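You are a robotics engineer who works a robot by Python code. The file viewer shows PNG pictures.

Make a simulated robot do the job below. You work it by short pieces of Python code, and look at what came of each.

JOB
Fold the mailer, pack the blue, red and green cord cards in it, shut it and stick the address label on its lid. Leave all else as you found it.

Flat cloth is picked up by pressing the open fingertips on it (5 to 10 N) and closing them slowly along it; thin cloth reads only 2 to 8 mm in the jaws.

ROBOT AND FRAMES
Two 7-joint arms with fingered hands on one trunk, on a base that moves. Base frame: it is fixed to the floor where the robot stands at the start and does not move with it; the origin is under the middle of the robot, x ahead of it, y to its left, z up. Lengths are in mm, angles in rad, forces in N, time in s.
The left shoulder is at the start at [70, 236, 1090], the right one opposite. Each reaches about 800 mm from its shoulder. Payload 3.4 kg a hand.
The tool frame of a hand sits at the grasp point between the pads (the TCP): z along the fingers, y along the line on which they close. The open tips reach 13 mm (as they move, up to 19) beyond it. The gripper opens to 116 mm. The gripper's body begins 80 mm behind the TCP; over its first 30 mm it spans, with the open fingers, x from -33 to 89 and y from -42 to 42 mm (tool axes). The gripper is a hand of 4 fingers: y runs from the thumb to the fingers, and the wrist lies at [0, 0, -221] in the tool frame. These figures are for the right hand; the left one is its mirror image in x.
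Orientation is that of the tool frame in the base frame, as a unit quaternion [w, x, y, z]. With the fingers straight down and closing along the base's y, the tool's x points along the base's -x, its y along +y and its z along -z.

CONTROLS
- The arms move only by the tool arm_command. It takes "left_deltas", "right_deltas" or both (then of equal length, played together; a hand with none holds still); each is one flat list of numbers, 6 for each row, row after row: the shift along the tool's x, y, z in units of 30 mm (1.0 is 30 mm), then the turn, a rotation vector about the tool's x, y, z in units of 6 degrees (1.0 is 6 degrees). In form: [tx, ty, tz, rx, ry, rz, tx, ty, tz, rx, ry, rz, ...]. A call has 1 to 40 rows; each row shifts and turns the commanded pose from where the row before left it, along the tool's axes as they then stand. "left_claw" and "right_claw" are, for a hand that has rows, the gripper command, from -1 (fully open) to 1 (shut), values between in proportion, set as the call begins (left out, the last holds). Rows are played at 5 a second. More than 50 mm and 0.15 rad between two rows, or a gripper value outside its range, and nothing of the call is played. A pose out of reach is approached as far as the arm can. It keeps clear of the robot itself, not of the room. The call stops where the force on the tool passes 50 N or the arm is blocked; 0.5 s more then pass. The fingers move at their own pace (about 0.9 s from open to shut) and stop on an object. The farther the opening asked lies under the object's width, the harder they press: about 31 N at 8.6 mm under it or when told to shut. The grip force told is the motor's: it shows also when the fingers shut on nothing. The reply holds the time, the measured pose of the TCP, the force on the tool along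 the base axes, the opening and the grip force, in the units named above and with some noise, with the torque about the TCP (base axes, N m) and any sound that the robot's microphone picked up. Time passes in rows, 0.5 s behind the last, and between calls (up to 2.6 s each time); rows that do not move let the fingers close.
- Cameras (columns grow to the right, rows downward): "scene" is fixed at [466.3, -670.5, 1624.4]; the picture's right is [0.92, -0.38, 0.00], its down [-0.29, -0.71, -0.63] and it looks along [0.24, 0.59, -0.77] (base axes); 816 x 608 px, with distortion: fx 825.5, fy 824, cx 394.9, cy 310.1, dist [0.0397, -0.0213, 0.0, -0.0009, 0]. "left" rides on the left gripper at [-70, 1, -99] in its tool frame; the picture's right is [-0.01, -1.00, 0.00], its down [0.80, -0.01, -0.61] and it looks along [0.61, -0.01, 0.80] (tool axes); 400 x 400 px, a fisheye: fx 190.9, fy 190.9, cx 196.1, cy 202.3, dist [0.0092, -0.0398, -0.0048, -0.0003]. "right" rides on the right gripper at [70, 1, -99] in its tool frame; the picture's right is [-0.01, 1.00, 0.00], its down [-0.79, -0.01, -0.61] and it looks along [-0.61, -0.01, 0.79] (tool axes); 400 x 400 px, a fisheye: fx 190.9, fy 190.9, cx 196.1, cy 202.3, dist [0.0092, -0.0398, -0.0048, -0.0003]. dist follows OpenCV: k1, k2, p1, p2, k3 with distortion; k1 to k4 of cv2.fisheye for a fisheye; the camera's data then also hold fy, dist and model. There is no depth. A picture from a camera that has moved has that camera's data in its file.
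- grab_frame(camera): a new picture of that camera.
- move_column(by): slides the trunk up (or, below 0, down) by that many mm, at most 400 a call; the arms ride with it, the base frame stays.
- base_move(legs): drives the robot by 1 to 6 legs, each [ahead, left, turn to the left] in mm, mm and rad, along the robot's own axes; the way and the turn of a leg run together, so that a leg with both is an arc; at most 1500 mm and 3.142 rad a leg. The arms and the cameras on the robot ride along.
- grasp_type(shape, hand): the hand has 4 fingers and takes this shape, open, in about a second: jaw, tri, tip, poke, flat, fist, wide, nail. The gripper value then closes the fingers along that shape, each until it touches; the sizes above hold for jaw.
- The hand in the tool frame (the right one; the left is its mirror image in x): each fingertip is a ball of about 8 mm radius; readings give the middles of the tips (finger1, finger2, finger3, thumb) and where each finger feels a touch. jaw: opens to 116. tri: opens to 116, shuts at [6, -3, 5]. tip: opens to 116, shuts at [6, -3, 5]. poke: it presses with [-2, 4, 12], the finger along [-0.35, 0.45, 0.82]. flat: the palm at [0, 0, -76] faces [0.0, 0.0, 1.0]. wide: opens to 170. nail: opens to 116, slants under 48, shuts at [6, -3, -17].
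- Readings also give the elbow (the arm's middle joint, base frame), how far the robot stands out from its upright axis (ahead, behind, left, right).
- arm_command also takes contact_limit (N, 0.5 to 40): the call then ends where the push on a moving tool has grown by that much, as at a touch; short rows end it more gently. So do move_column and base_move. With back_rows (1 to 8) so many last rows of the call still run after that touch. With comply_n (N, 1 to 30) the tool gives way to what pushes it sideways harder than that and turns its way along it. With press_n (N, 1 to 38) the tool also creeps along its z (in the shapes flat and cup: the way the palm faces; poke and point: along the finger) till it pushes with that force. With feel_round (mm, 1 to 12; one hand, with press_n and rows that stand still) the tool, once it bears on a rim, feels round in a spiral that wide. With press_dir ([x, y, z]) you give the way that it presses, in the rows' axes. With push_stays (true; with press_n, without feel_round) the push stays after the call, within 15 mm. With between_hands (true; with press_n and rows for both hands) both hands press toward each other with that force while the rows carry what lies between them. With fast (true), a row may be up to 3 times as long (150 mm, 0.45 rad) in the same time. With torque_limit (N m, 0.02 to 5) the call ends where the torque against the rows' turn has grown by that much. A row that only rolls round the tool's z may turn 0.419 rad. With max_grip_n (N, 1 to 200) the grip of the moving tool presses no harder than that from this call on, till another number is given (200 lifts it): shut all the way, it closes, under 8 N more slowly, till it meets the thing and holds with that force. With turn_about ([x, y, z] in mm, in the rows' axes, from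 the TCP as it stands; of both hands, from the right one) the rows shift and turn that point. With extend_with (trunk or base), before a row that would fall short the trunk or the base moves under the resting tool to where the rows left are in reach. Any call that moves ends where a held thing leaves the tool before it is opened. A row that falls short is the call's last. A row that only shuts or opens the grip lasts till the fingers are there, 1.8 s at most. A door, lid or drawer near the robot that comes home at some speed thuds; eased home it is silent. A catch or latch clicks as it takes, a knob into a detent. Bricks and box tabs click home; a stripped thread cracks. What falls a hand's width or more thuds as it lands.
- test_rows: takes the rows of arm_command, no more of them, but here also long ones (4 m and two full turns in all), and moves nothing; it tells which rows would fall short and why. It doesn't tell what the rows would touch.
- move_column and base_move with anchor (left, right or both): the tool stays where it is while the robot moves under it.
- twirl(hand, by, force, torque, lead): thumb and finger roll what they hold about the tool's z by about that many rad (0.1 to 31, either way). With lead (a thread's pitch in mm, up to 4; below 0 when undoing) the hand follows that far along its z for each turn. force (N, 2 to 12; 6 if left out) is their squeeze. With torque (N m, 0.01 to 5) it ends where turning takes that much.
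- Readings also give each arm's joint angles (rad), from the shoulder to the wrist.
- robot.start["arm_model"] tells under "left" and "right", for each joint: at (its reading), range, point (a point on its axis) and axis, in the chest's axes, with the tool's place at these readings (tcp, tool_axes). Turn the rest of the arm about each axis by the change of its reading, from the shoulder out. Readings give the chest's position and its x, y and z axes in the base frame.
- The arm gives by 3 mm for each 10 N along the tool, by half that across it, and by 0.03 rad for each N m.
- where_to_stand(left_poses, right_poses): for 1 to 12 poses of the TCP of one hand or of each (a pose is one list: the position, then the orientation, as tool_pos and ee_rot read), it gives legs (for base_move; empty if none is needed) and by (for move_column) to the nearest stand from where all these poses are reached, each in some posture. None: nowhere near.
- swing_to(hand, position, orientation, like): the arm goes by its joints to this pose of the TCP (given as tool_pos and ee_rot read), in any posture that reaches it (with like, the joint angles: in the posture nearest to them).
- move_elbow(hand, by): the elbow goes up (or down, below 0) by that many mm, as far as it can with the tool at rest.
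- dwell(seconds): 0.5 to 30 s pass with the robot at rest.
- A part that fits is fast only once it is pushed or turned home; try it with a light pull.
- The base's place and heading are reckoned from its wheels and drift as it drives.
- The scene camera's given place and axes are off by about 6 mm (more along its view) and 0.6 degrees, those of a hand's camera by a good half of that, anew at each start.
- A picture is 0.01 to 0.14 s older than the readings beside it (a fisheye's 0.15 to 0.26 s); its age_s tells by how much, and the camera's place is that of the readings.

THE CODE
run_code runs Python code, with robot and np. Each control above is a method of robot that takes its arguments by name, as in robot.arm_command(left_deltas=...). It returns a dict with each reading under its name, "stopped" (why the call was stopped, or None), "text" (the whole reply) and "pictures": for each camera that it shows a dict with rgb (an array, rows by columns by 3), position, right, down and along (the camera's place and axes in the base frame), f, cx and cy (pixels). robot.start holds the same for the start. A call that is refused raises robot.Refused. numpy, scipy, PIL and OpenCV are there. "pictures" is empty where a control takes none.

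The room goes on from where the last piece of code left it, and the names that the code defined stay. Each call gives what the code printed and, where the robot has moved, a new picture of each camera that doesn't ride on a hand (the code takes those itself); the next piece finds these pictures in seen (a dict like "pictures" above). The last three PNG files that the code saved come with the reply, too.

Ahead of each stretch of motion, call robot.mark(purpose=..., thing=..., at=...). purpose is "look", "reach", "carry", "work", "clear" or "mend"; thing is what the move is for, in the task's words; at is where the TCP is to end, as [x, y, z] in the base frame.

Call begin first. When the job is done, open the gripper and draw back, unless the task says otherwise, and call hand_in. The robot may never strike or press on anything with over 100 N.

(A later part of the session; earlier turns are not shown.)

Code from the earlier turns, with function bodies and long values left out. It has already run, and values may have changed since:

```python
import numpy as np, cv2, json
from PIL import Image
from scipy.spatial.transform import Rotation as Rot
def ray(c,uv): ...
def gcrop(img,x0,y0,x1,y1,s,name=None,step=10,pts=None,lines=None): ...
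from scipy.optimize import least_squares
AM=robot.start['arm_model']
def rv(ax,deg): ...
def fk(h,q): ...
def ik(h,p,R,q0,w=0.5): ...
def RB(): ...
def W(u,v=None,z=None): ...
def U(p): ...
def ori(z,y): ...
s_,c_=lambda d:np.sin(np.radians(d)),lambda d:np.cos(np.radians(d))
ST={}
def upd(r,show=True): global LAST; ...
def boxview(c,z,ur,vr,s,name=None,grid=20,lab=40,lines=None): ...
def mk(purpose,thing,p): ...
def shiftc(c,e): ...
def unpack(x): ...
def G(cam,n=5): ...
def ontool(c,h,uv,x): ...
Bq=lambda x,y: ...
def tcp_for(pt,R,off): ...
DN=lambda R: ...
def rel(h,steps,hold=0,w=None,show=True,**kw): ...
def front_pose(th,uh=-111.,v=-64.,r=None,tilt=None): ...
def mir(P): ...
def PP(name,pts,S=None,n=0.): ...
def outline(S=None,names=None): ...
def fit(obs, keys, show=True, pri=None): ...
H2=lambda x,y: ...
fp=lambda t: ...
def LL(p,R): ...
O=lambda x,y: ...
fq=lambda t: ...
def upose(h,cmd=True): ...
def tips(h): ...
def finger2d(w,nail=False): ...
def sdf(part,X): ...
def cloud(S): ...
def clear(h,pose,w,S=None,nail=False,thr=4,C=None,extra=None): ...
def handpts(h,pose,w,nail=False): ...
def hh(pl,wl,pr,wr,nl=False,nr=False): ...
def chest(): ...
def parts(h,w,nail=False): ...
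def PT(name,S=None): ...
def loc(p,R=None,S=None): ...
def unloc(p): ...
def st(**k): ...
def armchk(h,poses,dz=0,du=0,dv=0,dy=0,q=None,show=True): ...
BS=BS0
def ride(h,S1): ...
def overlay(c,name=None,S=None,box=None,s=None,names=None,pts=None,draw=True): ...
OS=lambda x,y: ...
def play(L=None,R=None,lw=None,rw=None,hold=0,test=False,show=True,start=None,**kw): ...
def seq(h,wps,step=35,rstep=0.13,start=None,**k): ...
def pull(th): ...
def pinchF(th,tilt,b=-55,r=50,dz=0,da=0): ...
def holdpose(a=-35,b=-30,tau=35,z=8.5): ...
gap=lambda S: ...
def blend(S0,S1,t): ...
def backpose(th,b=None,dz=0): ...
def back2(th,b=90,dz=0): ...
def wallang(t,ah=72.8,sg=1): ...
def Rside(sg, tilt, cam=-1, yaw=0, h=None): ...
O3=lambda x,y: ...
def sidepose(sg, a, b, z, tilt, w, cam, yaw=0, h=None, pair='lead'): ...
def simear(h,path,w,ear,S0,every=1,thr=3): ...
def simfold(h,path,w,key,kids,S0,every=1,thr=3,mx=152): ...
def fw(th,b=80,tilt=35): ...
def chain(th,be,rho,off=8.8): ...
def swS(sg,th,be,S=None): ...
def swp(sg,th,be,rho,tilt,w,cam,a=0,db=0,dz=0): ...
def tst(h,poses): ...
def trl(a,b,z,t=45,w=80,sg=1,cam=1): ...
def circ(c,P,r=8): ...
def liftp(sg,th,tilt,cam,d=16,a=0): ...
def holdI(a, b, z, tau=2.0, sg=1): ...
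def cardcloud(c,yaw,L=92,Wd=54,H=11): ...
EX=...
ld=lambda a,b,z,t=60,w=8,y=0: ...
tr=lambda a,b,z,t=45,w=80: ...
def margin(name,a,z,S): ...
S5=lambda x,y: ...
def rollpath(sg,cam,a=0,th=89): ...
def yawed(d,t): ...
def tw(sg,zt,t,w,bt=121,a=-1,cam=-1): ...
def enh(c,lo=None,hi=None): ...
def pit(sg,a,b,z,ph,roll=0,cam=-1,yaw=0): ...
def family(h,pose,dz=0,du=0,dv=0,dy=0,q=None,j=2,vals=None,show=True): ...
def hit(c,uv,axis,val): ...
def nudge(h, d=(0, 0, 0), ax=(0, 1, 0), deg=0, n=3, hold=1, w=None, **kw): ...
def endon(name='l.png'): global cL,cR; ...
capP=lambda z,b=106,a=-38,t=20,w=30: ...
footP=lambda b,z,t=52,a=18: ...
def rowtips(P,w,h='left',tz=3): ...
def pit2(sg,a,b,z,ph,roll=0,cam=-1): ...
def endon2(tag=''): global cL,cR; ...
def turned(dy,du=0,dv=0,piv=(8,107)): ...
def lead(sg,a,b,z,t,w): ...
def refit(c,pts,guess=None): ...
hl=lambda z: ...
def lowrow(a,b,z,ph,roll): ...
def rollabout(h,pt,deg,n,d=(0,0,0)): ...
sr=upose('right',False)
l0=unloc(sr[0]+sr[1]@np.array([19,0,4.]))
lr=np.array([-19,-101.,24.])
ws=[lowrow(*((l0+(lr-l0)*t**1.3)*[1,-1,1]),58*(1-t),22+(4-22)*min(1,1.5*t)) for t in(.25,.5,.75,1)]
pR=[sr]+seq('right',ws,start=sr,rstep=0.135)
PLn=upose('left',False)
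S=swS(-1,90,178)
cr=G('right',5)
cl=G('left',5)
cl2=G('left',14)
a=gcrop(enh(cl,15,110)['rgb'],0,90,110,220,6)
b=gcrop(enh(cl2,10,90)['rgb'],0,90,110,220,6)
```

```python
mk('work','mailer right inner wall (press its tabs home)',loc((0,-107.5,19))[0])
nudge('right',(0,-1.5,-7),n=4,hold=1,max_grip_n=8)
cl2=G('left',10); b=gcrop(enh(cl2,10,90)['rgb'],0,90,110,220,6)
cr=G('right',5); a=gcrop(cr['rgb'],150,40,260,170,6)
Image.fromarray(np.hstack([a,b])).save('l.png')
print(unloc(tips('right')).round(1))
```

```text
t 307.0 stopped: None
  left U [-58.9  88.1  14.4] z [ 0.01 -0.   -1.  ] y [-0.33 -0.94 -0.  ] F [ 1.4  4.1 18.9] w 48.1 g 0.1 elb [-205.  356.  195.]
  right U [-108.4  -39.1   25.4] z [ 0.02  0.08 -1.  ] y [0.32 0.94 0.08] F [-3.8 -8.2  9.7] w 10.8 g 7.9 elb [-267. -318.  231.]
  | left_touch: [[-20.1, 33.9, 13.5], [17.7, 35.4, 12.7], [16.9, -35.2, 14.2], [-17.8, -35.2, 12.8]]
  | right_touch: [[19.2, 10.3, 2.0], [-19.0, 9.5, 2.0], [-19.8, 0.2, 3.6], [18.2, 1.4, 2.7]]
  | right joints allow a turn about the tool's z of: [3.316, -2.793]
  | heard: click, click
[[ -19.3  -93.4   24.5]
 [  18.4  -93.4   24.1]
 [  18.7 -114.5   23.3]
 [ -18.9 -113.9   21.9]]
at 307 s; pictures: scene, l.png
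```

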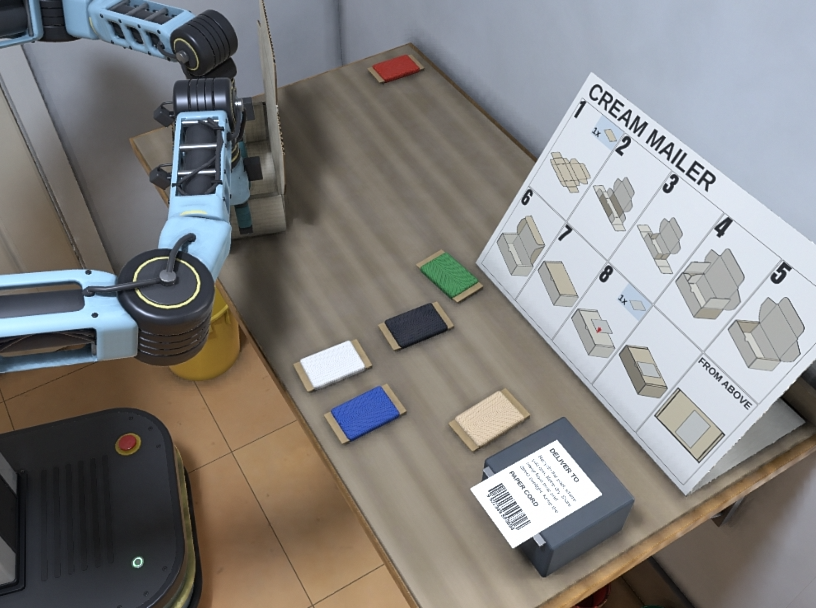

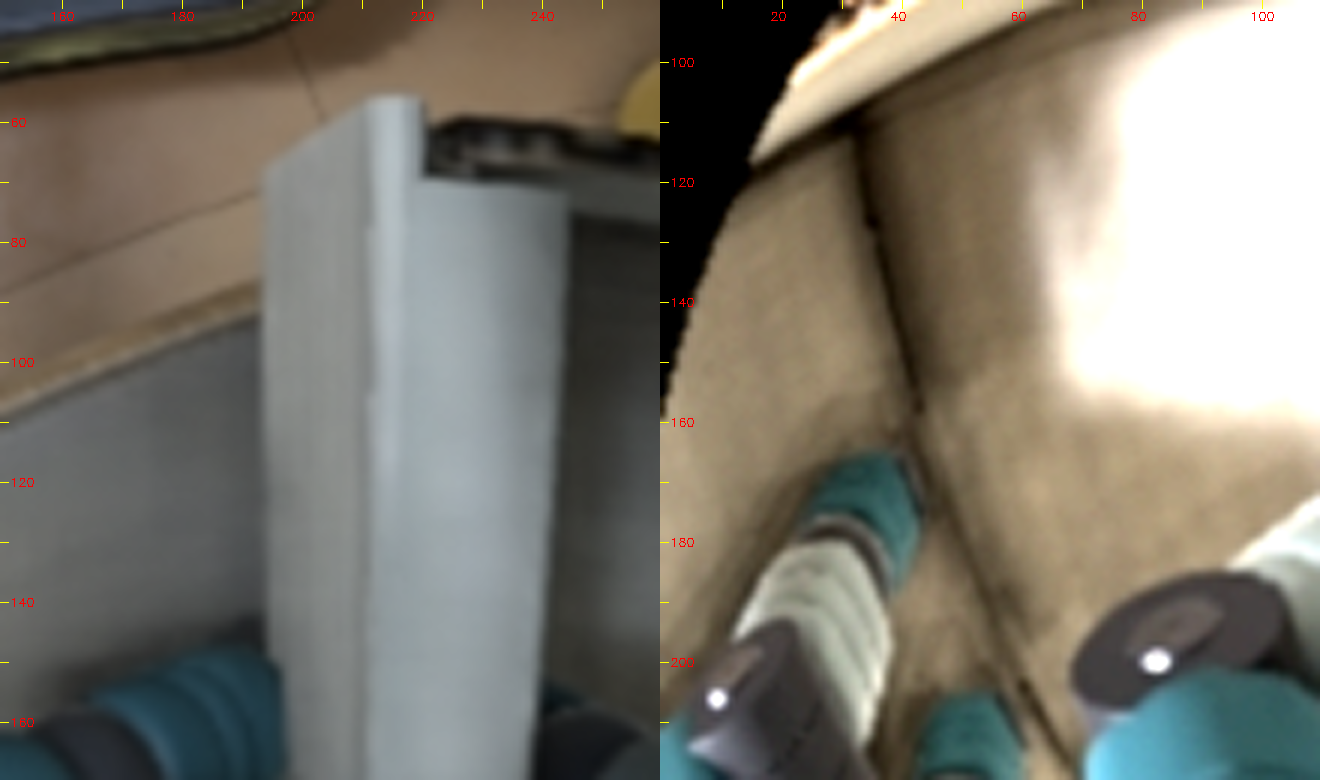

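```python
BS.update(oR=90,sR=90,iR=90,eFR=90,eBR=90)
print(LAST['text'])
# rebuild the right camera of t=259
p,R=upose('right',False); Rc=np.array([cr['right'],cr['down'],cr['along']]); pc=R.T@(U(cr['position'])-p); Rt=Rc@RB()@R
def camat(pU,RU):
    c=dict(cr); c['position']=W(pU+RU@pc); M=Rt@RU.T@RB().T; c['right'],c['down'],c['along']=M; return c
c0=camat(np.array([-233.3,-314.9,-56.6]),ori((0.2,0.54,-0.82),(0.29,0.77,0.58)))
def hitU(c,uv,z):
    o=U(c['position']); d=ray(c,uv)@RB(); return o+d*(z-o[2])/d[2]
for n,q,z in[('base front L',(186,49),-700),('base front R',(114,63),-700),('base corner',(208,36),-700),('pedal',(191,123),-745),('pedal2',(204,114),-745),('bin',(186,146),-763),('stool foot',(214,100.5),-763),('bucket',(216,61),-763),('bucket rim',(245,60),-500),('bucket rim2',(258,88),-500)]: print(n,hitU(c0,q,z).round())
print('robot centre',U([144,184.6,0]).round())
cs=G('scene',10)
boxview(cs,8,(-170,260),(-560,-170),2.4,'a.png'); boxview(cs,8,(220,380),(130,280),6,'b.png',grid=10,lab=20)
```

```text
time_s: 307.0
left_tool_pos: [606.5, 348.5, 777.7]
left_ee_rot: [0.0, 0.995, -0.103, 0.003]
left_wrist_force: [0.8, 4.2, 18.9]
left_torque: [-0.14, 0.09, -0.16]
left_width: 48.1
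left_finger_force: 0.1
left_shape: jaw
left_fingertips: [[-18.8, 30.8, 3.9], [18.7, 31.6, 5.0], [18.6, -31.8, 5.1], [-18.9, -32.4, 4.7]]
left_touch: [[-20.1, 33.9, 13.5], [17.7, 35.4, 12.7], [16.9, -35.2, 14.2], [-17.8, -35.2, 12.8]]
left_joint angles: [0.942, 0.918, -1.023, 1.957, -1.906, 1.726, 2.388]
left_elbow: [425.6, 594.5, 958.8]
right_tool_pos: [574.6, 215.8, 788.7]
right_ee_rot: [0.003, 0.096, 0.995, 0.04]
right_wrist_force: [-2.7, -8.6, 9.7]
right_torque: [0.01, 0.05, 0.0]
right_width: 10.8
right_finger_force: 7.9
right_shape: jaw
right_fingertips: [[18.5, 16.7, 2.3], [-19.2, 16.5, 2.6], [-19.4, -4.6, 1.7], [18.2, -4.0, 3.2]]
right_touch: [[19.2, 10.3, 2.0], [-19.0, 9.5, 2.0], [-19.8, 0.2, 3.6], [18.2, 1.4, 2.7]]
right_joint angles: [1.309, 0.08, -1.442, 1.496, 1.312, -1.576, -0.11]
right_elbow: [454.7, -81.8, 993.9]
right joints allow a turn about the tool's z of: [3.316, -2.793]
trunk travel left (down, up): [-564.0, 376.0]
robot x, y, heading: [143.9, 184.6, -0.118]
stands out: [485.0, 263.0, 512.0, 298.0]
chest position: [148.4, 184.6, 1057.9]
chest axes: [[0.993, -0.1178, 0.0003], [0.1178, 0.993, 0.0008], [-0.0004, -0.0007, 1.0]]
heard: click, click
base front L [-289.  137. -700.]
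base front R [-354. -161. -700.]
base corner [-325.  276. -700.]
pedal [  67.   52. -745.]
pedal2 [  60.  139. -745.]
bin [ 172.  -11. -763.]
stool foot [  28.  235. -763.]
bucket [-174.  325. -763.]
bucket rim [-191.  247. -500.]
bucket rim2 [ -51.  288. -500.]
robot centre [-539.  -12. -763.]
at 307 s; pictures: a.png, b.png
```

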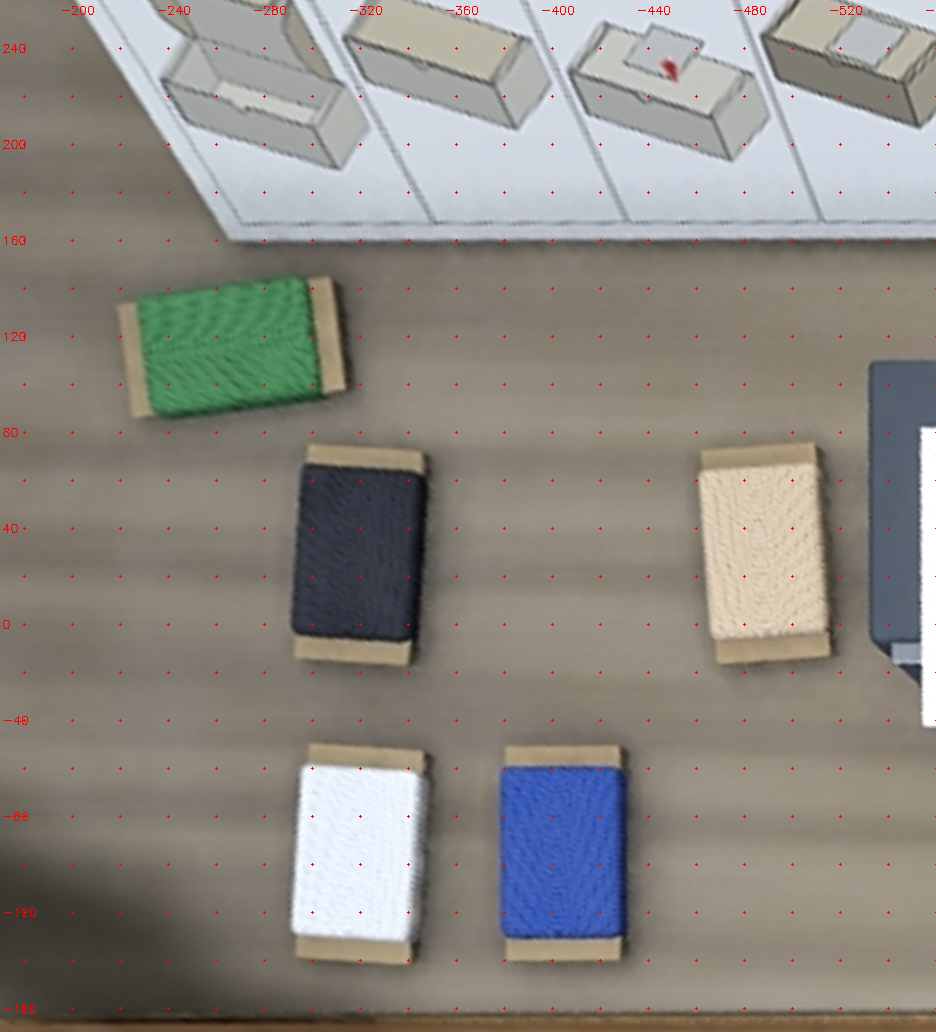

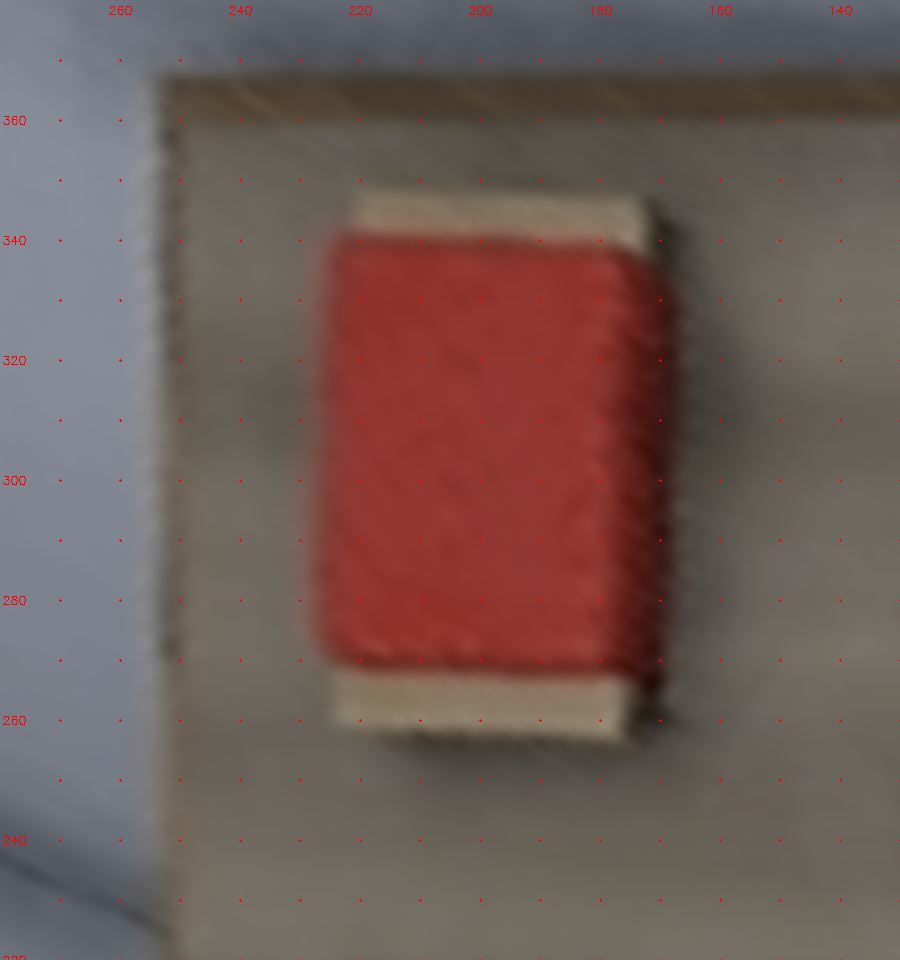

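```python
def wingp(sg,psi,lid,S=None,s=95,h=34,lean=18,back=0,out=0):
    k='wL' if sg>0 else 'wR'; S=dict(S or BS,**{k:psi,'lid':lid}); R,t=PT(k,S)
    es=R@np.array([1.,0,0]); eh=R@np.array([0,sg,0.]); n=R@np.array([0,0,1.])
    z=-es*c_(lean)-eh*s_(lean); cam=eh*c_(lean)-es*s_(lean); x=cam*(1 if sg<0 else -1)
    p=R@np.array([141+s,sg*(99.5+h),0])+t-z*back-n*out
    return p,np.c_[x,np.cross(z,x),z]
def upright(hd,p,yaw,pitch=0):
    # jaw along the direction yaw+90, camera toward yaw+180, wrist leaning toward the camera side
    Q=rv((0,0,1),yaw); return np.array(p,float),Q@rv((0,1,0),-pitch)@Rside(1 if hd=='left' else -1,0,-1)
def evalp(hd,poses,du,dv,dy,dz):
    cp,cR=chest(); cp=cp+RB()@np.array([du,dv,dz]); cR=rv((0,0,1),dy)@cR; q=np.array(ST[hd+'_joint angles']); rg=np.array(AM[hd]['range']); out=[]
    for n,(p,R) in poses:
        q,e=ik(hd,cR.T@(W(p)-cp),cR.T@RB()@R,q); J=fk(hd,q)[2]@cR.T+cp; m=np.minimum(q-rg[:,0],rg[:,1]-q)
        out.append(f"{n}:e{e:.0f} m{m.min():.2f}(j{m.argmin()+1}) q4={q[3]:.1f} v{U(J[3])[1]:.0f}")
    return ' | '.join(out)
BSs=dict(BS)
for du,dy,dz,u0,v0,yw in[(100,8,0,55,0,-7),(100,8,60,55,0,-7),(110,0,40,40,-10,-14),(100,14,40,60,0,0)]:
    BS.update(u=u0,v=v0,yaw=yw)
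    L=[('box',upright('left',loc((0,0,40))[0],yw,25)),('mid',upright('left',(150,260,120),0,25)),('red',upright('left',(303,200,14),0,28)),('mid',upright('left',(150,260,120),0,25)),('w0',wingp(1,0,0)),('w45',wingp(1,45,0)),('w90',wingp(1,92,0)),('l25',wingp(1,92,25)),('l50',wingp(1,92,50)),('hold',sidepose(1,0,112,77,25,116,-1))]
    Rr=[('blue',upright('right',(-95,-404,12),0)),('box',upright('right',loc((0,0,20))[0],yw)),('g45',upright('right',(60,-200,100),45)),('green',upright('right',(115,-255,12),97)),('w0',wingp(-1,0,0)),('w45',wingp(-1,45,0)),('w90',wingp(-1,92,0)),('l25',wingp(-1,92,25)),('l50',wingp(-1,92,50)),('flap0',upright('right',loc((-92,-20,205))[0],yw)),('flap1',upright('right',loc((-88,-20,95))[0],yw))]
    print((du,dy,dz,u0,v0,yw)); print(' L',evalp('left',L,du,-15,dy,dz)); print(' R',evalp('right',Rr,du,-15,dy,dz))
BS.update(BSs)
```

```text
(100, 8, 0, 55, 0, -7)
 L box:e0 m0.23(j7) q4=2.0 v299 | mid:e0 m0.51(j6) q4=1.8 v424 | red:e0 m0.64(j5) q4=0.9 v288 | mid:e0 m0.54(j6) q4=1.8 v427 | w0:e0 m0.14(j6) q4=1.1 v309 | w45:e0 m0.25(j6) q4=1.6 v349 | w90:e0 m0.11(j6) q4=1.7 v321 | l25:e0 m0.21(j4) q4=2.3 v387 | l50:e29 m0.00(j4) q4=2.5 v423 | hold:e0 m0.49(j6) q4=1.6 v409
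 R blue:e0 m0.40(j4) q4=2.1 v-541 | box:e0 m0.31(j2) q4=1.1 v-247 | g45:e0 m0.30(j6) q4=1.5 v-409 | green:e0 m0.31(j7) q4=1.2 v-396 | w0:e0 m0.37(j6) q4=1.1 v-361 | w45:e0 m0.46(j6) q4=1.5 v-390 | w90:e0 m0.32(j6) q4=1.5 v-344 | l25:e0 m0.36(j6) q4=2.0 v-379 | l50:e0 m0.22(j6) q4=2.2 v-364 | flap0:e0 m0.00(j6) q4=1.5 v-274 | flap1:e0 m0.18(j6) q4=1.6 v-291
(100, 8, 60, 55, 0, -7)
 L box:e0 m0.24(j7) q4=1.9 v301 | mid:e0 m0.66(j6) q4=1.8 v427 | red:e0 m0.64(j5) q4=0.7 v271 | mid:e0 m0.69(j6) q4=1.8 v429 | w0:e0 m0.26(j6) q4=1.2 v318 | w45:e0 m0.38(j6) q4=1.6 v358 | w90:e0 m0.22(j6) q4=1.8 v330 | l25:e0 m0.22(j4) q4=2.3 v392 | l50:e50 m0.00(j7) q4=2.4 v423 | hold:e0 m0.63(j6) q4=1.6 v407
 R blue:e0 m0.47(j4) q4=2.0 v-538 | box:e0 m0.29(j2) q4=1.0 v-238 | g45:e0 m0.42(j6) q4=1.5 v-410 | green:e0 m0.29(j7) q4=1.1 v-386 | w0:e0 m0.48(j6) q4=1.1 v-368 | w45:e0 m0.56(j6) q4=1.5 v-395 | w90:e0 m0.39(j6) q4=1.5 v-348 | l25:e0 m0.40(j6) q4=2.0 v-379 | l50:e0 m0.26(j6) q4=2.1 v-361 | flap0:e0 m0.00(j6) q4=1.6 v-275 | flap1:e0 m0.20(j6) q4=1.6 v-289
(110, 0, 40, 40, -10, -14)
 L box:e0 m0.21(j7) q4=2.2 v312 | mid:e0 m0.53(j4) q4=2.0 v438 | red:e0 m0.71(j5) q4=1.2 v322 | mid:e0 m0.53(j4) q4=2.0 v438 | w0:e0 m0.26(j6) q4=1.4 v328 | w45:e0 m0.43(j6) q4=1.8 v369 | w90:e0 m0.29(j6) q4=2.0 v346 | l25:e0 m0.04(j4) q4=2.5 v410 | l50:e55 m0.00(j4) q4=2.5 v423 | hold:e0 m0.66(j6) q4=1.7 v411
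 R blue:e0 m0.53(j4) q4=2.0 v-537 | box:e0 m0.16(j2) q4=1.0 v-244 | g45:e0 m0.37(j6) q4=1.4 v-394 | green:e0 m0.20(j7) q4=0.9 v-364 | w0:e0 m0.46(j6) q4=1.3 v-392 | w45:e0 m0.49(j6) q4=1.6 v-406 | w90:e0 m0.31(j6) q4=1.5 v-353 | l25:e0 m0.30(j6) q4=2.0 v-371 | l50:e0 m0.13(j6) q4=2.1 v-341 | flap0:e0 m0.00(j6) q4=1.5 v-271 | flap1:e0 m0.19(j6) q4=1.5 v-287
(100, 14, 40, 60, 0, 0)
 L box:e0 m0.18(j7) q4=1.8 v283 | mid:e0 m0.56(j6) q4=1.7 v415 | red:e0 m0.32(j4) q4=0.4 v224 | mid:e0 m0.59(j6) q4=1.7 v418 | w0:e0 m0.23(j6) q4=1.1 v319 | w45:e0 m0.30(j6) q4=1.6 v351 | w90:e0 m0.13(j6) q4=1.7 v314 | l25:e0 m0.24(j7) q4=2.2 v369 | l50:e47 m0.00(j7) q4=2.4 v406 | hold:e0 m0.56(j6) q4=1.6 v410
 R blue:e0 m0.36(j4) q4=2.2 v-537 | box:e0 m0.47(j2) q4=1.2 v-256 | g45:e0 m0.40(j6) q4=1.6 v-423 | green:e0 m0.37(j7) q4=1.3 v-410 | w0:e0 m0.43(j6) q4=1.1 v-353 | w45:e0 m0.55(j6) q4=1.5 v-392 | w90:e0 m0.40(j6) q4=1.6 v-353 | l25:e0 m0.42(j4) q4=2.1 v-396 | l50:e0 m0.26(j4) q4=2.3 v-393 | flap0:e0 m0.00(j6) q4=1.7 v-290 | flap1:e0 m0.19(j6) q4=1.7 v-306
at 307 s; pictures: none, as the robot has not moved
```

```python
def wingp(sg,psi,lid,S=None,s=95,h=34,lean=18,back=0,out=0,roll=0):
    k='wL' if sg>0 else 'wR'; S=dict(S or BS,**{k:psi,'lid':lid}); R,t=PT(k,S)
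    es=R@np.array([1.,0,0]); eh=R@np.array([0,sg,0.]); n=R@np.array([0,0,1.])
    z=-es*c_(lean)-eh*s_(lean); cam=eh*c_(lean)-es*s_(lean); x=cam*(1 if sg<0 else -1)
    z=z*c_(roll)+n*s_(roll)
    p=R@np.array([141+s,sg*(99.5+h),0])+t-z*back-n*out
    return p,np.c_[x,np.cross(z,x),z]
def ikm(hd,p,R,q0):
    rg=np.array(AM[hd]['range'])
    def f(x):
        a,b,_=fk(hd,x); return np.r_[a-p,200*Rot.from_matrix(b@R.T).as_rotvec(),8*np.maximum(0,0.45-np.minimum(x-rg[:,0],rg[:,1]-x)),0.6*(x-q0)]
    s=least_squares(f,q0,max_nfev=25); return s.x,np.linalg.norm(s.fun[:6])
def evalp(hd,poses,du,dv,dy,dz,q=None):
    cp,cR=chest(); cp=cp+RB()@np.array([du,dv,dz]); cR=rv((0,0,1),dy)@cR; q=np.array(ST[hd+'_joint angles']) if q is None else q; rg=np.array(AM[hd]['range']); out=[]
    for n,(p,R) in poses:
        q,e=ikm(hd,cR.T@(W(p)-cp),cR.T@RB()@R,q); J=fk(hd,q)[2]@cR.T+cp; m=np.minimum(q-rg[:,0],rg[:,1]-q)
        out.append(f"{n}:{'E%d '%e if e>2 else ''}{m.min():.2f}(j{m.argmin()+1})"+(f" v{U(J[3])[1]:.0f}" if hd=='left' else ''))
    return ' | '.join(out)
for du,dv,dy,dz,dz2,u0,v0,yw,ro in[(80,-15,6,0,80,90,0,-12,0),(80,-15,6,0,80,90,0,-12,18),(90,-15,6,0,80,120,0,-15,15),(60,-15,0,-40,60,80,-10,-19,15)]:
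    BS.update(u=u0,v=v0,yaw=yw)
    L=[('mid',upright('left',(150,260,120),0,25)),('red',upright('left',(303,200,14),0,30)),('box',upright('left',loc((0,0,40))[0],yw,30))]
    L2=[('w0',wingp(1,0,0,roll=0)),('w45',wingp(1,45,0,roll=ro/2)),('w90',wingp(1,92,0,roll=ro)),('l25',wingp(1,92,25,roll=ro)),('l50',wingp(1,92,48,roll=ro)),('out',wingp(1,92,48,roll=ro,back=45,out=65)),('hold',sidepose(1,0,112,77,25,116,-1))]
    R1=[('blue',upright('right',(-95,-404,12),0)),('box',upright('right',loc((0,0,20))[0],yw)),('g45',upright('right',(60,-200,100),45)),('green',upright('right',(115,-255,12),97))]
    R2=[('w0',wingp(-1,0,0)),('w45',wingp(-1,45,0,roll=ro/2)),('w90',wingp(-1,92,0,roll=ro)),('l25',wingp(-1,92,25,roll=ro)),('l50',wingp(-1,92,48,roll=ro)),('out',wingp(-1,92,48,roll=ro,back=45,out=65)),('flap0',upright('right',loc((-92,-20,215))[0],yw,10)),('flap1',upright('right',loc((-88,-20,95))[0],yw,5))]
    print((du,dv,dy,dz,dz2,u0,v0,yw,ro)); print(' L',evalp('left',L,du,dv,dy,dz),'||',evalp('left',L2,du,dv,dy,dz2)); print(' R',evalp('right',R1,du,dv,dy,dz),'||',evalp('right',R2,du,dv,dy,dz2))
BS.update(BSs)
```

```text
(80, -15, 6, 0, 80, 90, 0, -12, 0)
 L mid:0.52(j6) v417 | red:0.64(j5) v278 | box:0.41(j7) v301 || w0:0.41(j6) v229 | w45:0.70(j6) v330 | w90:0.66(j7) v321 | l25:0.40(j7) v386 | l50:-0.38(j5) v367 | out:-0.02(j5) v215 | hold:0.42(j6) v335
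 R blue:0.51(j4) | box:E2 -0.05(j2) | g45:0.45(j6) | green:0.21(j7) || w0:0.47(j6) | w45:0.53(j6) | w90:0.45(j6) | l25:0.47(j6) | l50:0.44(j6) | out:0.33(j4) | flap0:0.39(j2) | flap1:0.37(j2)
(80, -15, 6, 0, 80, 90, 0, -12, 18)
 L mid:0.52(j6) v417 | red:0.64(j5) v278 | box:0.41(j7) v301 || w0:0.41(j6) v229 | w45:0.61(j6) v312 | w90:0.87(j6) v352 | l25:0.50(j4) v420 | l50:0.33(j5) v310 | out:0.30(j4) v432 | hold:0.43(j6) v337
 R blue:0.51(j4) | box:E2 -0.05(j2) | g45:0.45(j6) | green:0.21(j7) || w0:0.47(j6) | w45:0.55(j6) | w90:0.60(j6) | l25:0.62(j4) | l50:0.51(j4) | out:0.19(j4) | flap0:0.39(j2) | flap1:0.37(j2)
(90, -15, 6, 0, 80, 120, 0, -15, 15)
 L mid:0.53(j6) v422 | red:0.63(j5) v292 | box:0.47(j5) v301 || w0:E15 0.18(j4) v187 | w45:-0.45(j4) v146 | w90:-0.93(j4) v135 | l25:-1.54(j4) v276 | l50:-1.70(j4) v419 | out:-1.76(j4) v463 | hold:-0.48(j4) v307
 R blue:0.47(j4) | box:E13 -0.09(j2) | g45:0.44(j6) | green:0.25(j7) || w0:0.44(j2) | w45:0.59(j6) | w90:0.61(j6) | l25:0.68(j6) | l50:0.60(j4) | out:0.26(j4) | flap0:0.33(j2) | flap1:0.31(j2)
(60, -15, 0, -40, 60, 80, -10, -19, 15)
 L mid:0.47(j6) v409 | red:0.67(j5) v283 | box:0.47(j7) v308 || w0:E2 0.23(j4) v179 | w45:0.52(j6) v289 | w90:0.74(j6) v331 | l25:0.51(j4) v409 | l50:0.34(j4) v373 | out:0.33(j4) v398 | hold:0.42(j6) v319
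 R blue:0.45(j6) | box:E18 -0.18(j2) | g45:0.44(j6) | green:E3 -0.09(j7) || w0:0.37(j2) | w45:0.57(j2) | w90:0.56(j2) | l25:0.69(j2) | l50:0.59(j6) | out:0.26(j4) | flap0:0.18(j2) | flap1:0.17(j2)
at 307 s; pictures: none, as the robot has not moved
```

```python
for du,dv,dy,dz,dz2,u0,v0,yw,ro in[(80,0,8,0,80,70,-15,-10,18),(85,0,8,0,100,75,-25,-10,20)]:
    BS.update(u=u0,v=v0,yaw=yw)
    L=[('mid',upright('left',(150,260,120),0,25)),('red',upright('left',(303,200,14),0,30)),('box',upright('left',loc((0,0,40))[0],yw,30))]
    L2=[('w0',wingp(1,0,0,roll=0)),('w45',wingp(1,45,0,roll=ro/2)),('w90',wingp(1,92,0,roll=ro)),('l25',wingp(1,92,25,roll=ro)),('l38',wingp(1,92,38,roll=ro)),('l50',wingp(1,92,48,roll=ro)),('out',wingp(1,92,48,roll=ro,back=45,out=65)),('hold',sidepose(1,0,112,77,25,116,-1))]
    R1=[('blue',upright('right',(-95,-404,12),0)),('box',upright('right',loc((0,-10,20))[0],yw)),('g45',upright('right',(60,-200,100),45)),('green',upright('right',(115,-255,12),97))]
    R2=[('w0',wingp(-1,0,0)),('w45',wingp(-1,45,0,roll=ro/2)),('w90',wingp(-1,92,0,roll=ro)),('l25',wingp(-1,92,25,roll=ro)),('l50',wingp(-1,92,48,roll=ro)),('out',wingp(-1,92,48,roll=ro,back=45,out=65)),('flap0',upright('right',loc((-92,-20,215))[0],yw,10)),('flap1',upright('right',loc((-88,-20,95))[0],yw,5))]
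    print((du,dv,dy,dz,dz2,u0,v0,yw,ro)); print(' L',evalp('left',L,du,dv,dy,dz),'||',evalp('left',L2,du,dv,dy,dz2)); print(' R',evalp('right',R1,du,dv,dy,dz),'||',evalp('right',R2,du,dv,dy,dz2))
BS.update(BSs)
RC=U([143.9,184.6,763.3]); DU=np.array([85.,0,0]); DYW=8
def premove(p): return RC+rv((0,0,1),-DYW)@(np.array(p,float)-RC-DU)
c1=premove((75,-25,0)); S1=st(u=c1[0],v=c1[1],yaw=-10-DYW); print(c1)
sl=upose('left'); sr=upose('right',False)
PLw=upright('left',premove((70,265,120)),-DYW,28)
pL=seq('left',[(sl[0]+np.array([0,0,105.]),sl[1]),PLw],start=sl,step=30,rnd=0.4); n=len(pL); print(n)
ts=np.r_[np.zeros(5),(1-np.cos(np.linspace(0,np.pi,9)[1:]))/2]
Ss=[st(u=BS['u']+(S1['u']-BS['u'])*t,v=BS['v']+(S1['v']-BS['v'])*t,yaw=BS['yaw']+(S1['yaw']-BS['yaw'])*t) for t in ts]
dF=np.array([-0.4,-1.0,4.0])
pR=[(ride('right',S)[0]+dF,ride('right',S)[1]) for S in Ss]
for i,S in enumerate(Ss):
    P=pL[min(i,n-1)]; print(i,P[0].round(),clear('left',P,66,S,thr=22)[:2],hh(P,66,pR[i],8),clear('right',pR[i],8,C=EX,thr=30))
play(L=pL,R=pR,start={'left':sl,'right':sr},test=True)
```

```text
(80, 0, 8, 0, 80, 70, -15, -10, 18)
 L mid:0.49(j6) v422 | red:0.62(j5) v275 | box:0.32(j7) v289 || w0:0.43(j6) v272 | w45:0.58(j6) v331 | w90:0.75(j7) v363 | l25:0.43(j4) v426 | l38:0.20(j5) v402 | l50:0.15(j5) v230 | out:0.19(j4) v277 | hold:0.43(j6) v354
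 R blue:0.50(j4) | box:0.36(j2) | g45:0.45(j6) | green:0.22(j7) || w0:0.45(j6) | w45:0.53(j6) | w90:0.59(j6) | l25:0.47(j4) | l50:0.36(j4) | out:0.08(j4) | flap0:0.44(j6) | flap1:0.55(j2)
(85, 0, 8, 0, 100, 75, -25, -10, 20)
 L mid:0.49(j6) v425 | red:0.61(j5) v283 | box:0.31(j7) v280 || w0:0.43(j6) v263 | w45:0.56(j6) v321 | w90:0.77(j6) v357 | l25:0.46(j7) v421 | l38:0.20(j5) v393 | l50:0.20(j5) v232 | out:0.25(j4) v282 | hold:0.42(j6) v338
 R blue:0.48(j4) | box:0.40(j2) | g45:0.45(j6) | green:0.24(j7) || w0:0.48(j6) | w45:0.56(j6) | w90:0.65(j6) | l25:0.47(j4) | l50:0.39(j4) | out:0.13(j4) | flap0:0.44(j6) | flap1:0.59(j2)
[-16.96982004 -98.55250837   0.        ]
9
0 [-59.  87.  23.] [(9.4, 'base', 'f1d'), (9.4, 'base', 'thd')] (25.9, 'f2p') []
1 [-59.  87.  52.] [(19.6, 'iL', 'thm'), (19.6, 'sL', 'thm')] (32.3, 'f2p') []
2 [-59.  87.  82.] [] (38.6, 'body') []
3 [-58.  89. 109.] [] (42.8, 'body') []
4 [-43. 108. 115.] [] (65.1, 'body') []
5 [-26. 131. 116.] [] (96.4, 'body') []
6 [ -8. 155. 118.] [] (137.2, 'body') []
7 [ 10. 178. 119.] [] (185.4, 'body') []
8 [ 18. 189. 120.] [] (224.3, 'f1p') []
9 [ 18. 189. 120.] [] (250.9, 'f1p') []
10 [ 18. 189. 120.] [] (274.5, 'f1p') []
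11 [ 18. 189. 120.] [] (290.7, 'f1p') []
12 [ 18. 189. 120.] [] (296.4, 'f1p') []
13 rows: ['every row is in reach', 'left fingertips at the last pose, as now bent (base frame): [[654.0, 428.0, 871.0], [688.0, 428.0, 888.0], [688.0, 492.0, 888.0], [655.0, 492.0, 870.0]]', 'right fingertips at the last pose, as now bent (base frame): [[636.0, 80.0, 787.0], [674.0, 74.0, 788.0], [670.0, 53.0, 787.0], [633.0, 60.0, 786.0]]']
at 307 s; pictures: scene
```

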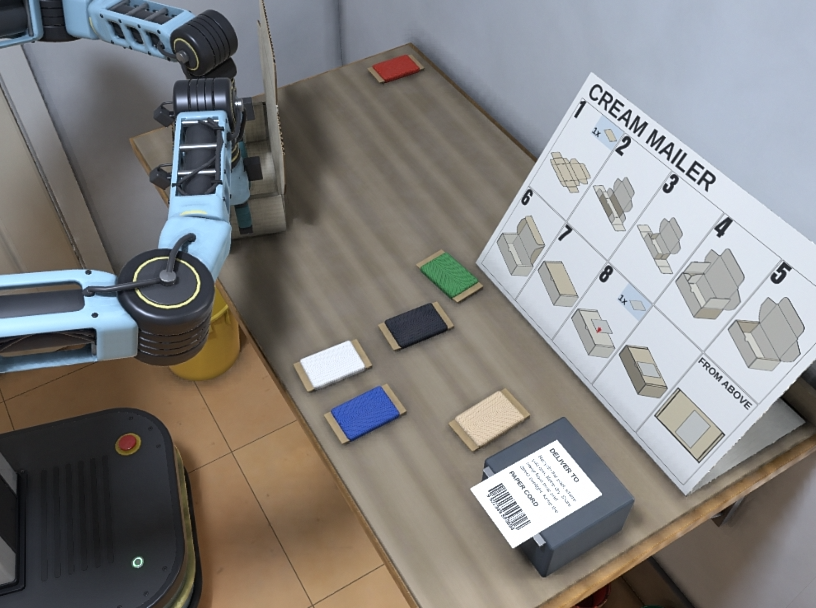

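```python
c1=premove((85,-25,0)); S1=st(u=c1[0],v=c1[1],yaw=-10-DYW)
Ss=[st(u=BS['u']+(S1['u']-BS['u'])*t,v=BS['v']+(S1['v']-BS['v'])*t,yaw=BS['yaw']+(S1['yaw']-BS['yaw'])*t) for t in ts]
pR=[(ride('right',S)[0]+dF,ride('right',S)[1]) for S in Ss]
r=play(L=pL,R=pR,start={'left':sl,'right':sr},test=True)
assert 'short' not in r['text'].split('\n')[0]
mk('carry','mailer (slide it in from the table edge)',pR[-1][0])
play(L=pL,R=pR,start={'left':sl,'right':sr},max_grip_n=18)
BS.update(S1)
cs=G('scene',5); overlay(cs,'s.png',box=(180,40,440,340),s=3.6)
print(unloc(tips('right')).round(1))
```

```text
13 rows: ['every row is in reach', 'left fingertips at the last pose, as now bent (base frame): [[654.0, 428.0, 871.0], [688.0, 428.0, 888.0], [688.0, 492.0, 888.0], [655.0, 492.0, 870.0]]', 'right fingertips at the last pose, as now bent (base frame): [[646.0, 80.0, 788.0], [683.0, 74.0, 788.0], [680.0, 53.0, 787.0], [643.0, 59.0, 786.0]]']
t 310.2 stopped: None
  left U [ 18.8 189.5 122.1] z [ 0.46 -0.06 -0.89] y [-0.14 -0.99 -0.  ] F [-0.2  0.3  1.2] w 48.1 g 0.0 elb [-276.  438.  279.]
  right U [ -40.7 -202.9   24.4] z [ 0.03  0.08 -1.  ] y [0.31 0.95 0.08] F [-0.7  2.1  4.7] w 10.5 g 17.8 elb [-300. -398.  241.]
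  | right_touch: [[17.9, 12.7, 2.1], [-19.2, 11.5, 1.8], [-19.4, 2.3, 2.8], [18.2, 2.1, 2.5]]
  | left joints allow a turn about the tool's z of: [5.411, -0.524]
  | right joints allow a turn about the tool's z of: [3.84, -2.443]
[[ -18.8  -90.8   23.2]
 [  19.7  -91.2   22.7]
 [  18.  -111.1   21.7]
 [ -17.3 -111.4   21.8]]
at 310 s; pictures: scene, s.png
```

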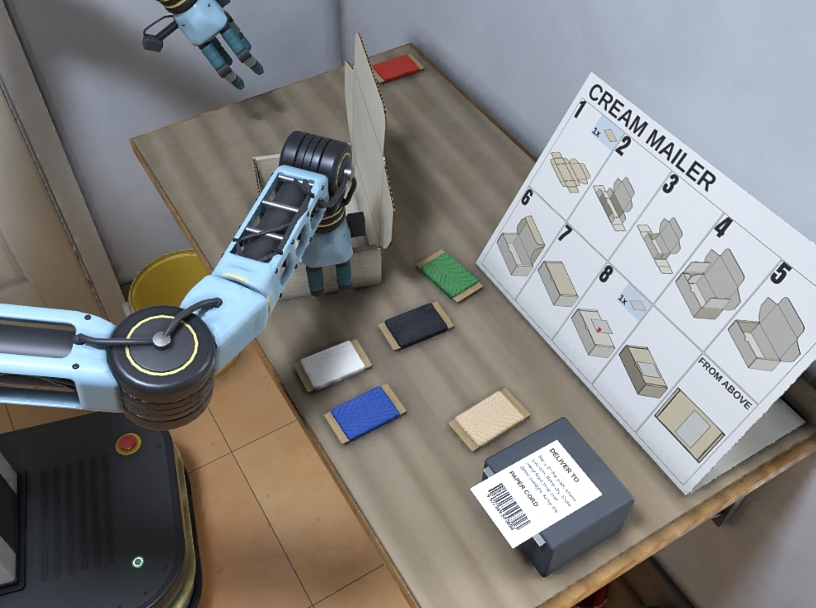

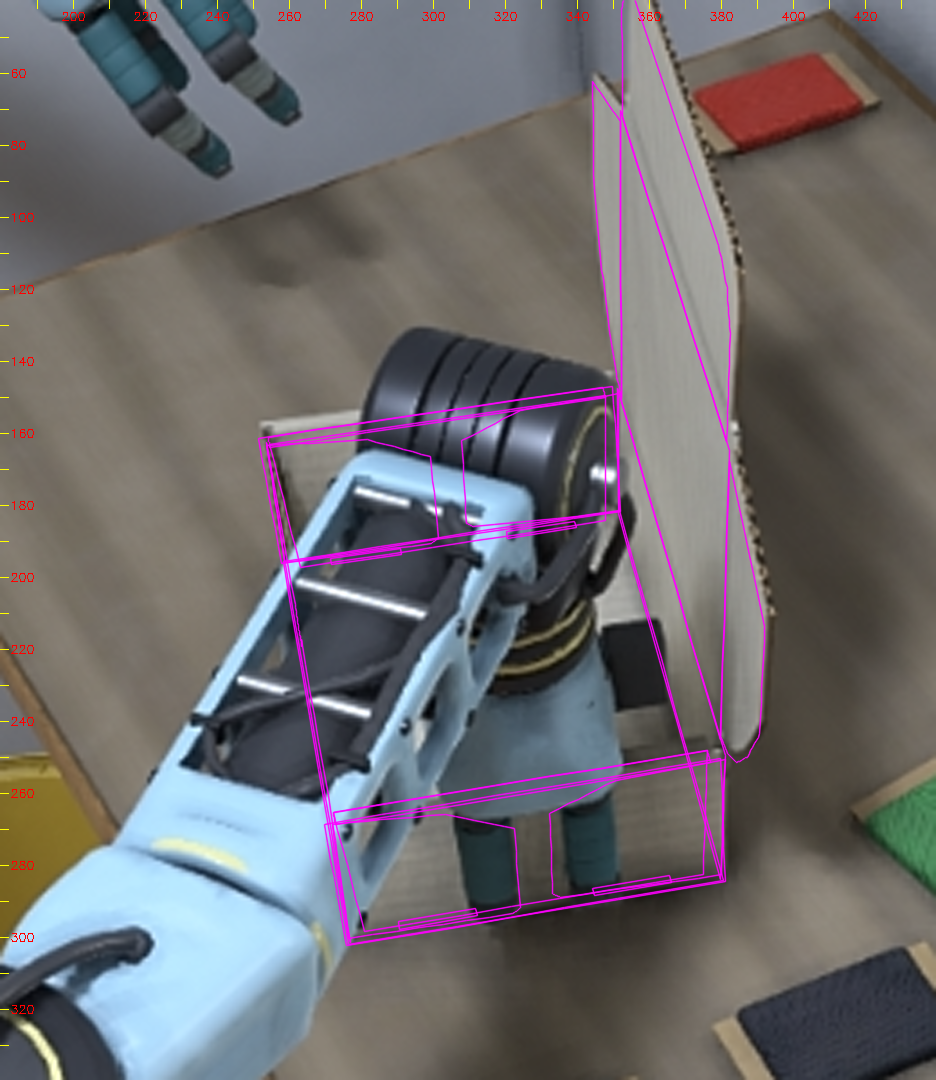

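```python
p0,R0=upose('right',False); pl0=unloc(p0); yaw0=BS['yaw']
mk('carry','mailer (to its packing place, robot closer to the cards)',RC+DU+rv((0,0,1),DYW)@(p0-RC))
upd(robot.base_move(legs=[[83.6,15.5,float(np.radians(DYW))]]))
print(ST['robot x, y, heading'])
p1,R1=upose('right',False); dy=np.degrees(Rot.from_matrix(R1@R0.T).as_rotvec()[2]); c=p1-rv((0,0,1),yaw0+dy)@pl0
BS.update(u=c[0],v=c[1],yaw=yaw0+dy); print(dy,c)
cs=G('scene',8); overlay(cs,'s.png',box=(230,0,490,300),s=3.8)
cl=G('left',6); Image.fromarray(cv2.resize(cl['rgb'],None,fx=2.5,fy=2.5,interpolation=cv2.INTER_CUBIC)).save('l.png')
cr=G('right',6); overlay(cr,'r.png')
```

```text
t 311.9 stopped: None
  left U [ 69.3 262.3 121.4] z [ 0.46 -0.   -0.89] y [-0.01 -1.   -0.  ] F [ 0.1 -0.3  0.1] w 48.1 g 0.1 elb [-252.  470.  278.]
  right U [  65.8 -135.5   25. ] z [ 0.02  0.08 -1.  ] y [0.18 0.98 0.09] F [-1.6  0.5  3.9] w 10.2 g 18.4 elb [-162. -364.  237.]
  | right_touch: [[19.4, 10.8, 2.4], [-18.5, 11.2, 2.1], [-19.1, 1.6, 1.7], [18.1, 2.0, 2.1]]
[232.7, 197.0, 0.016]
8.048351248266428 [ 84.65133555 -28.78962168   0.6       ]
at 312 s; pictures: scene, s.png, l.png, r.png
```

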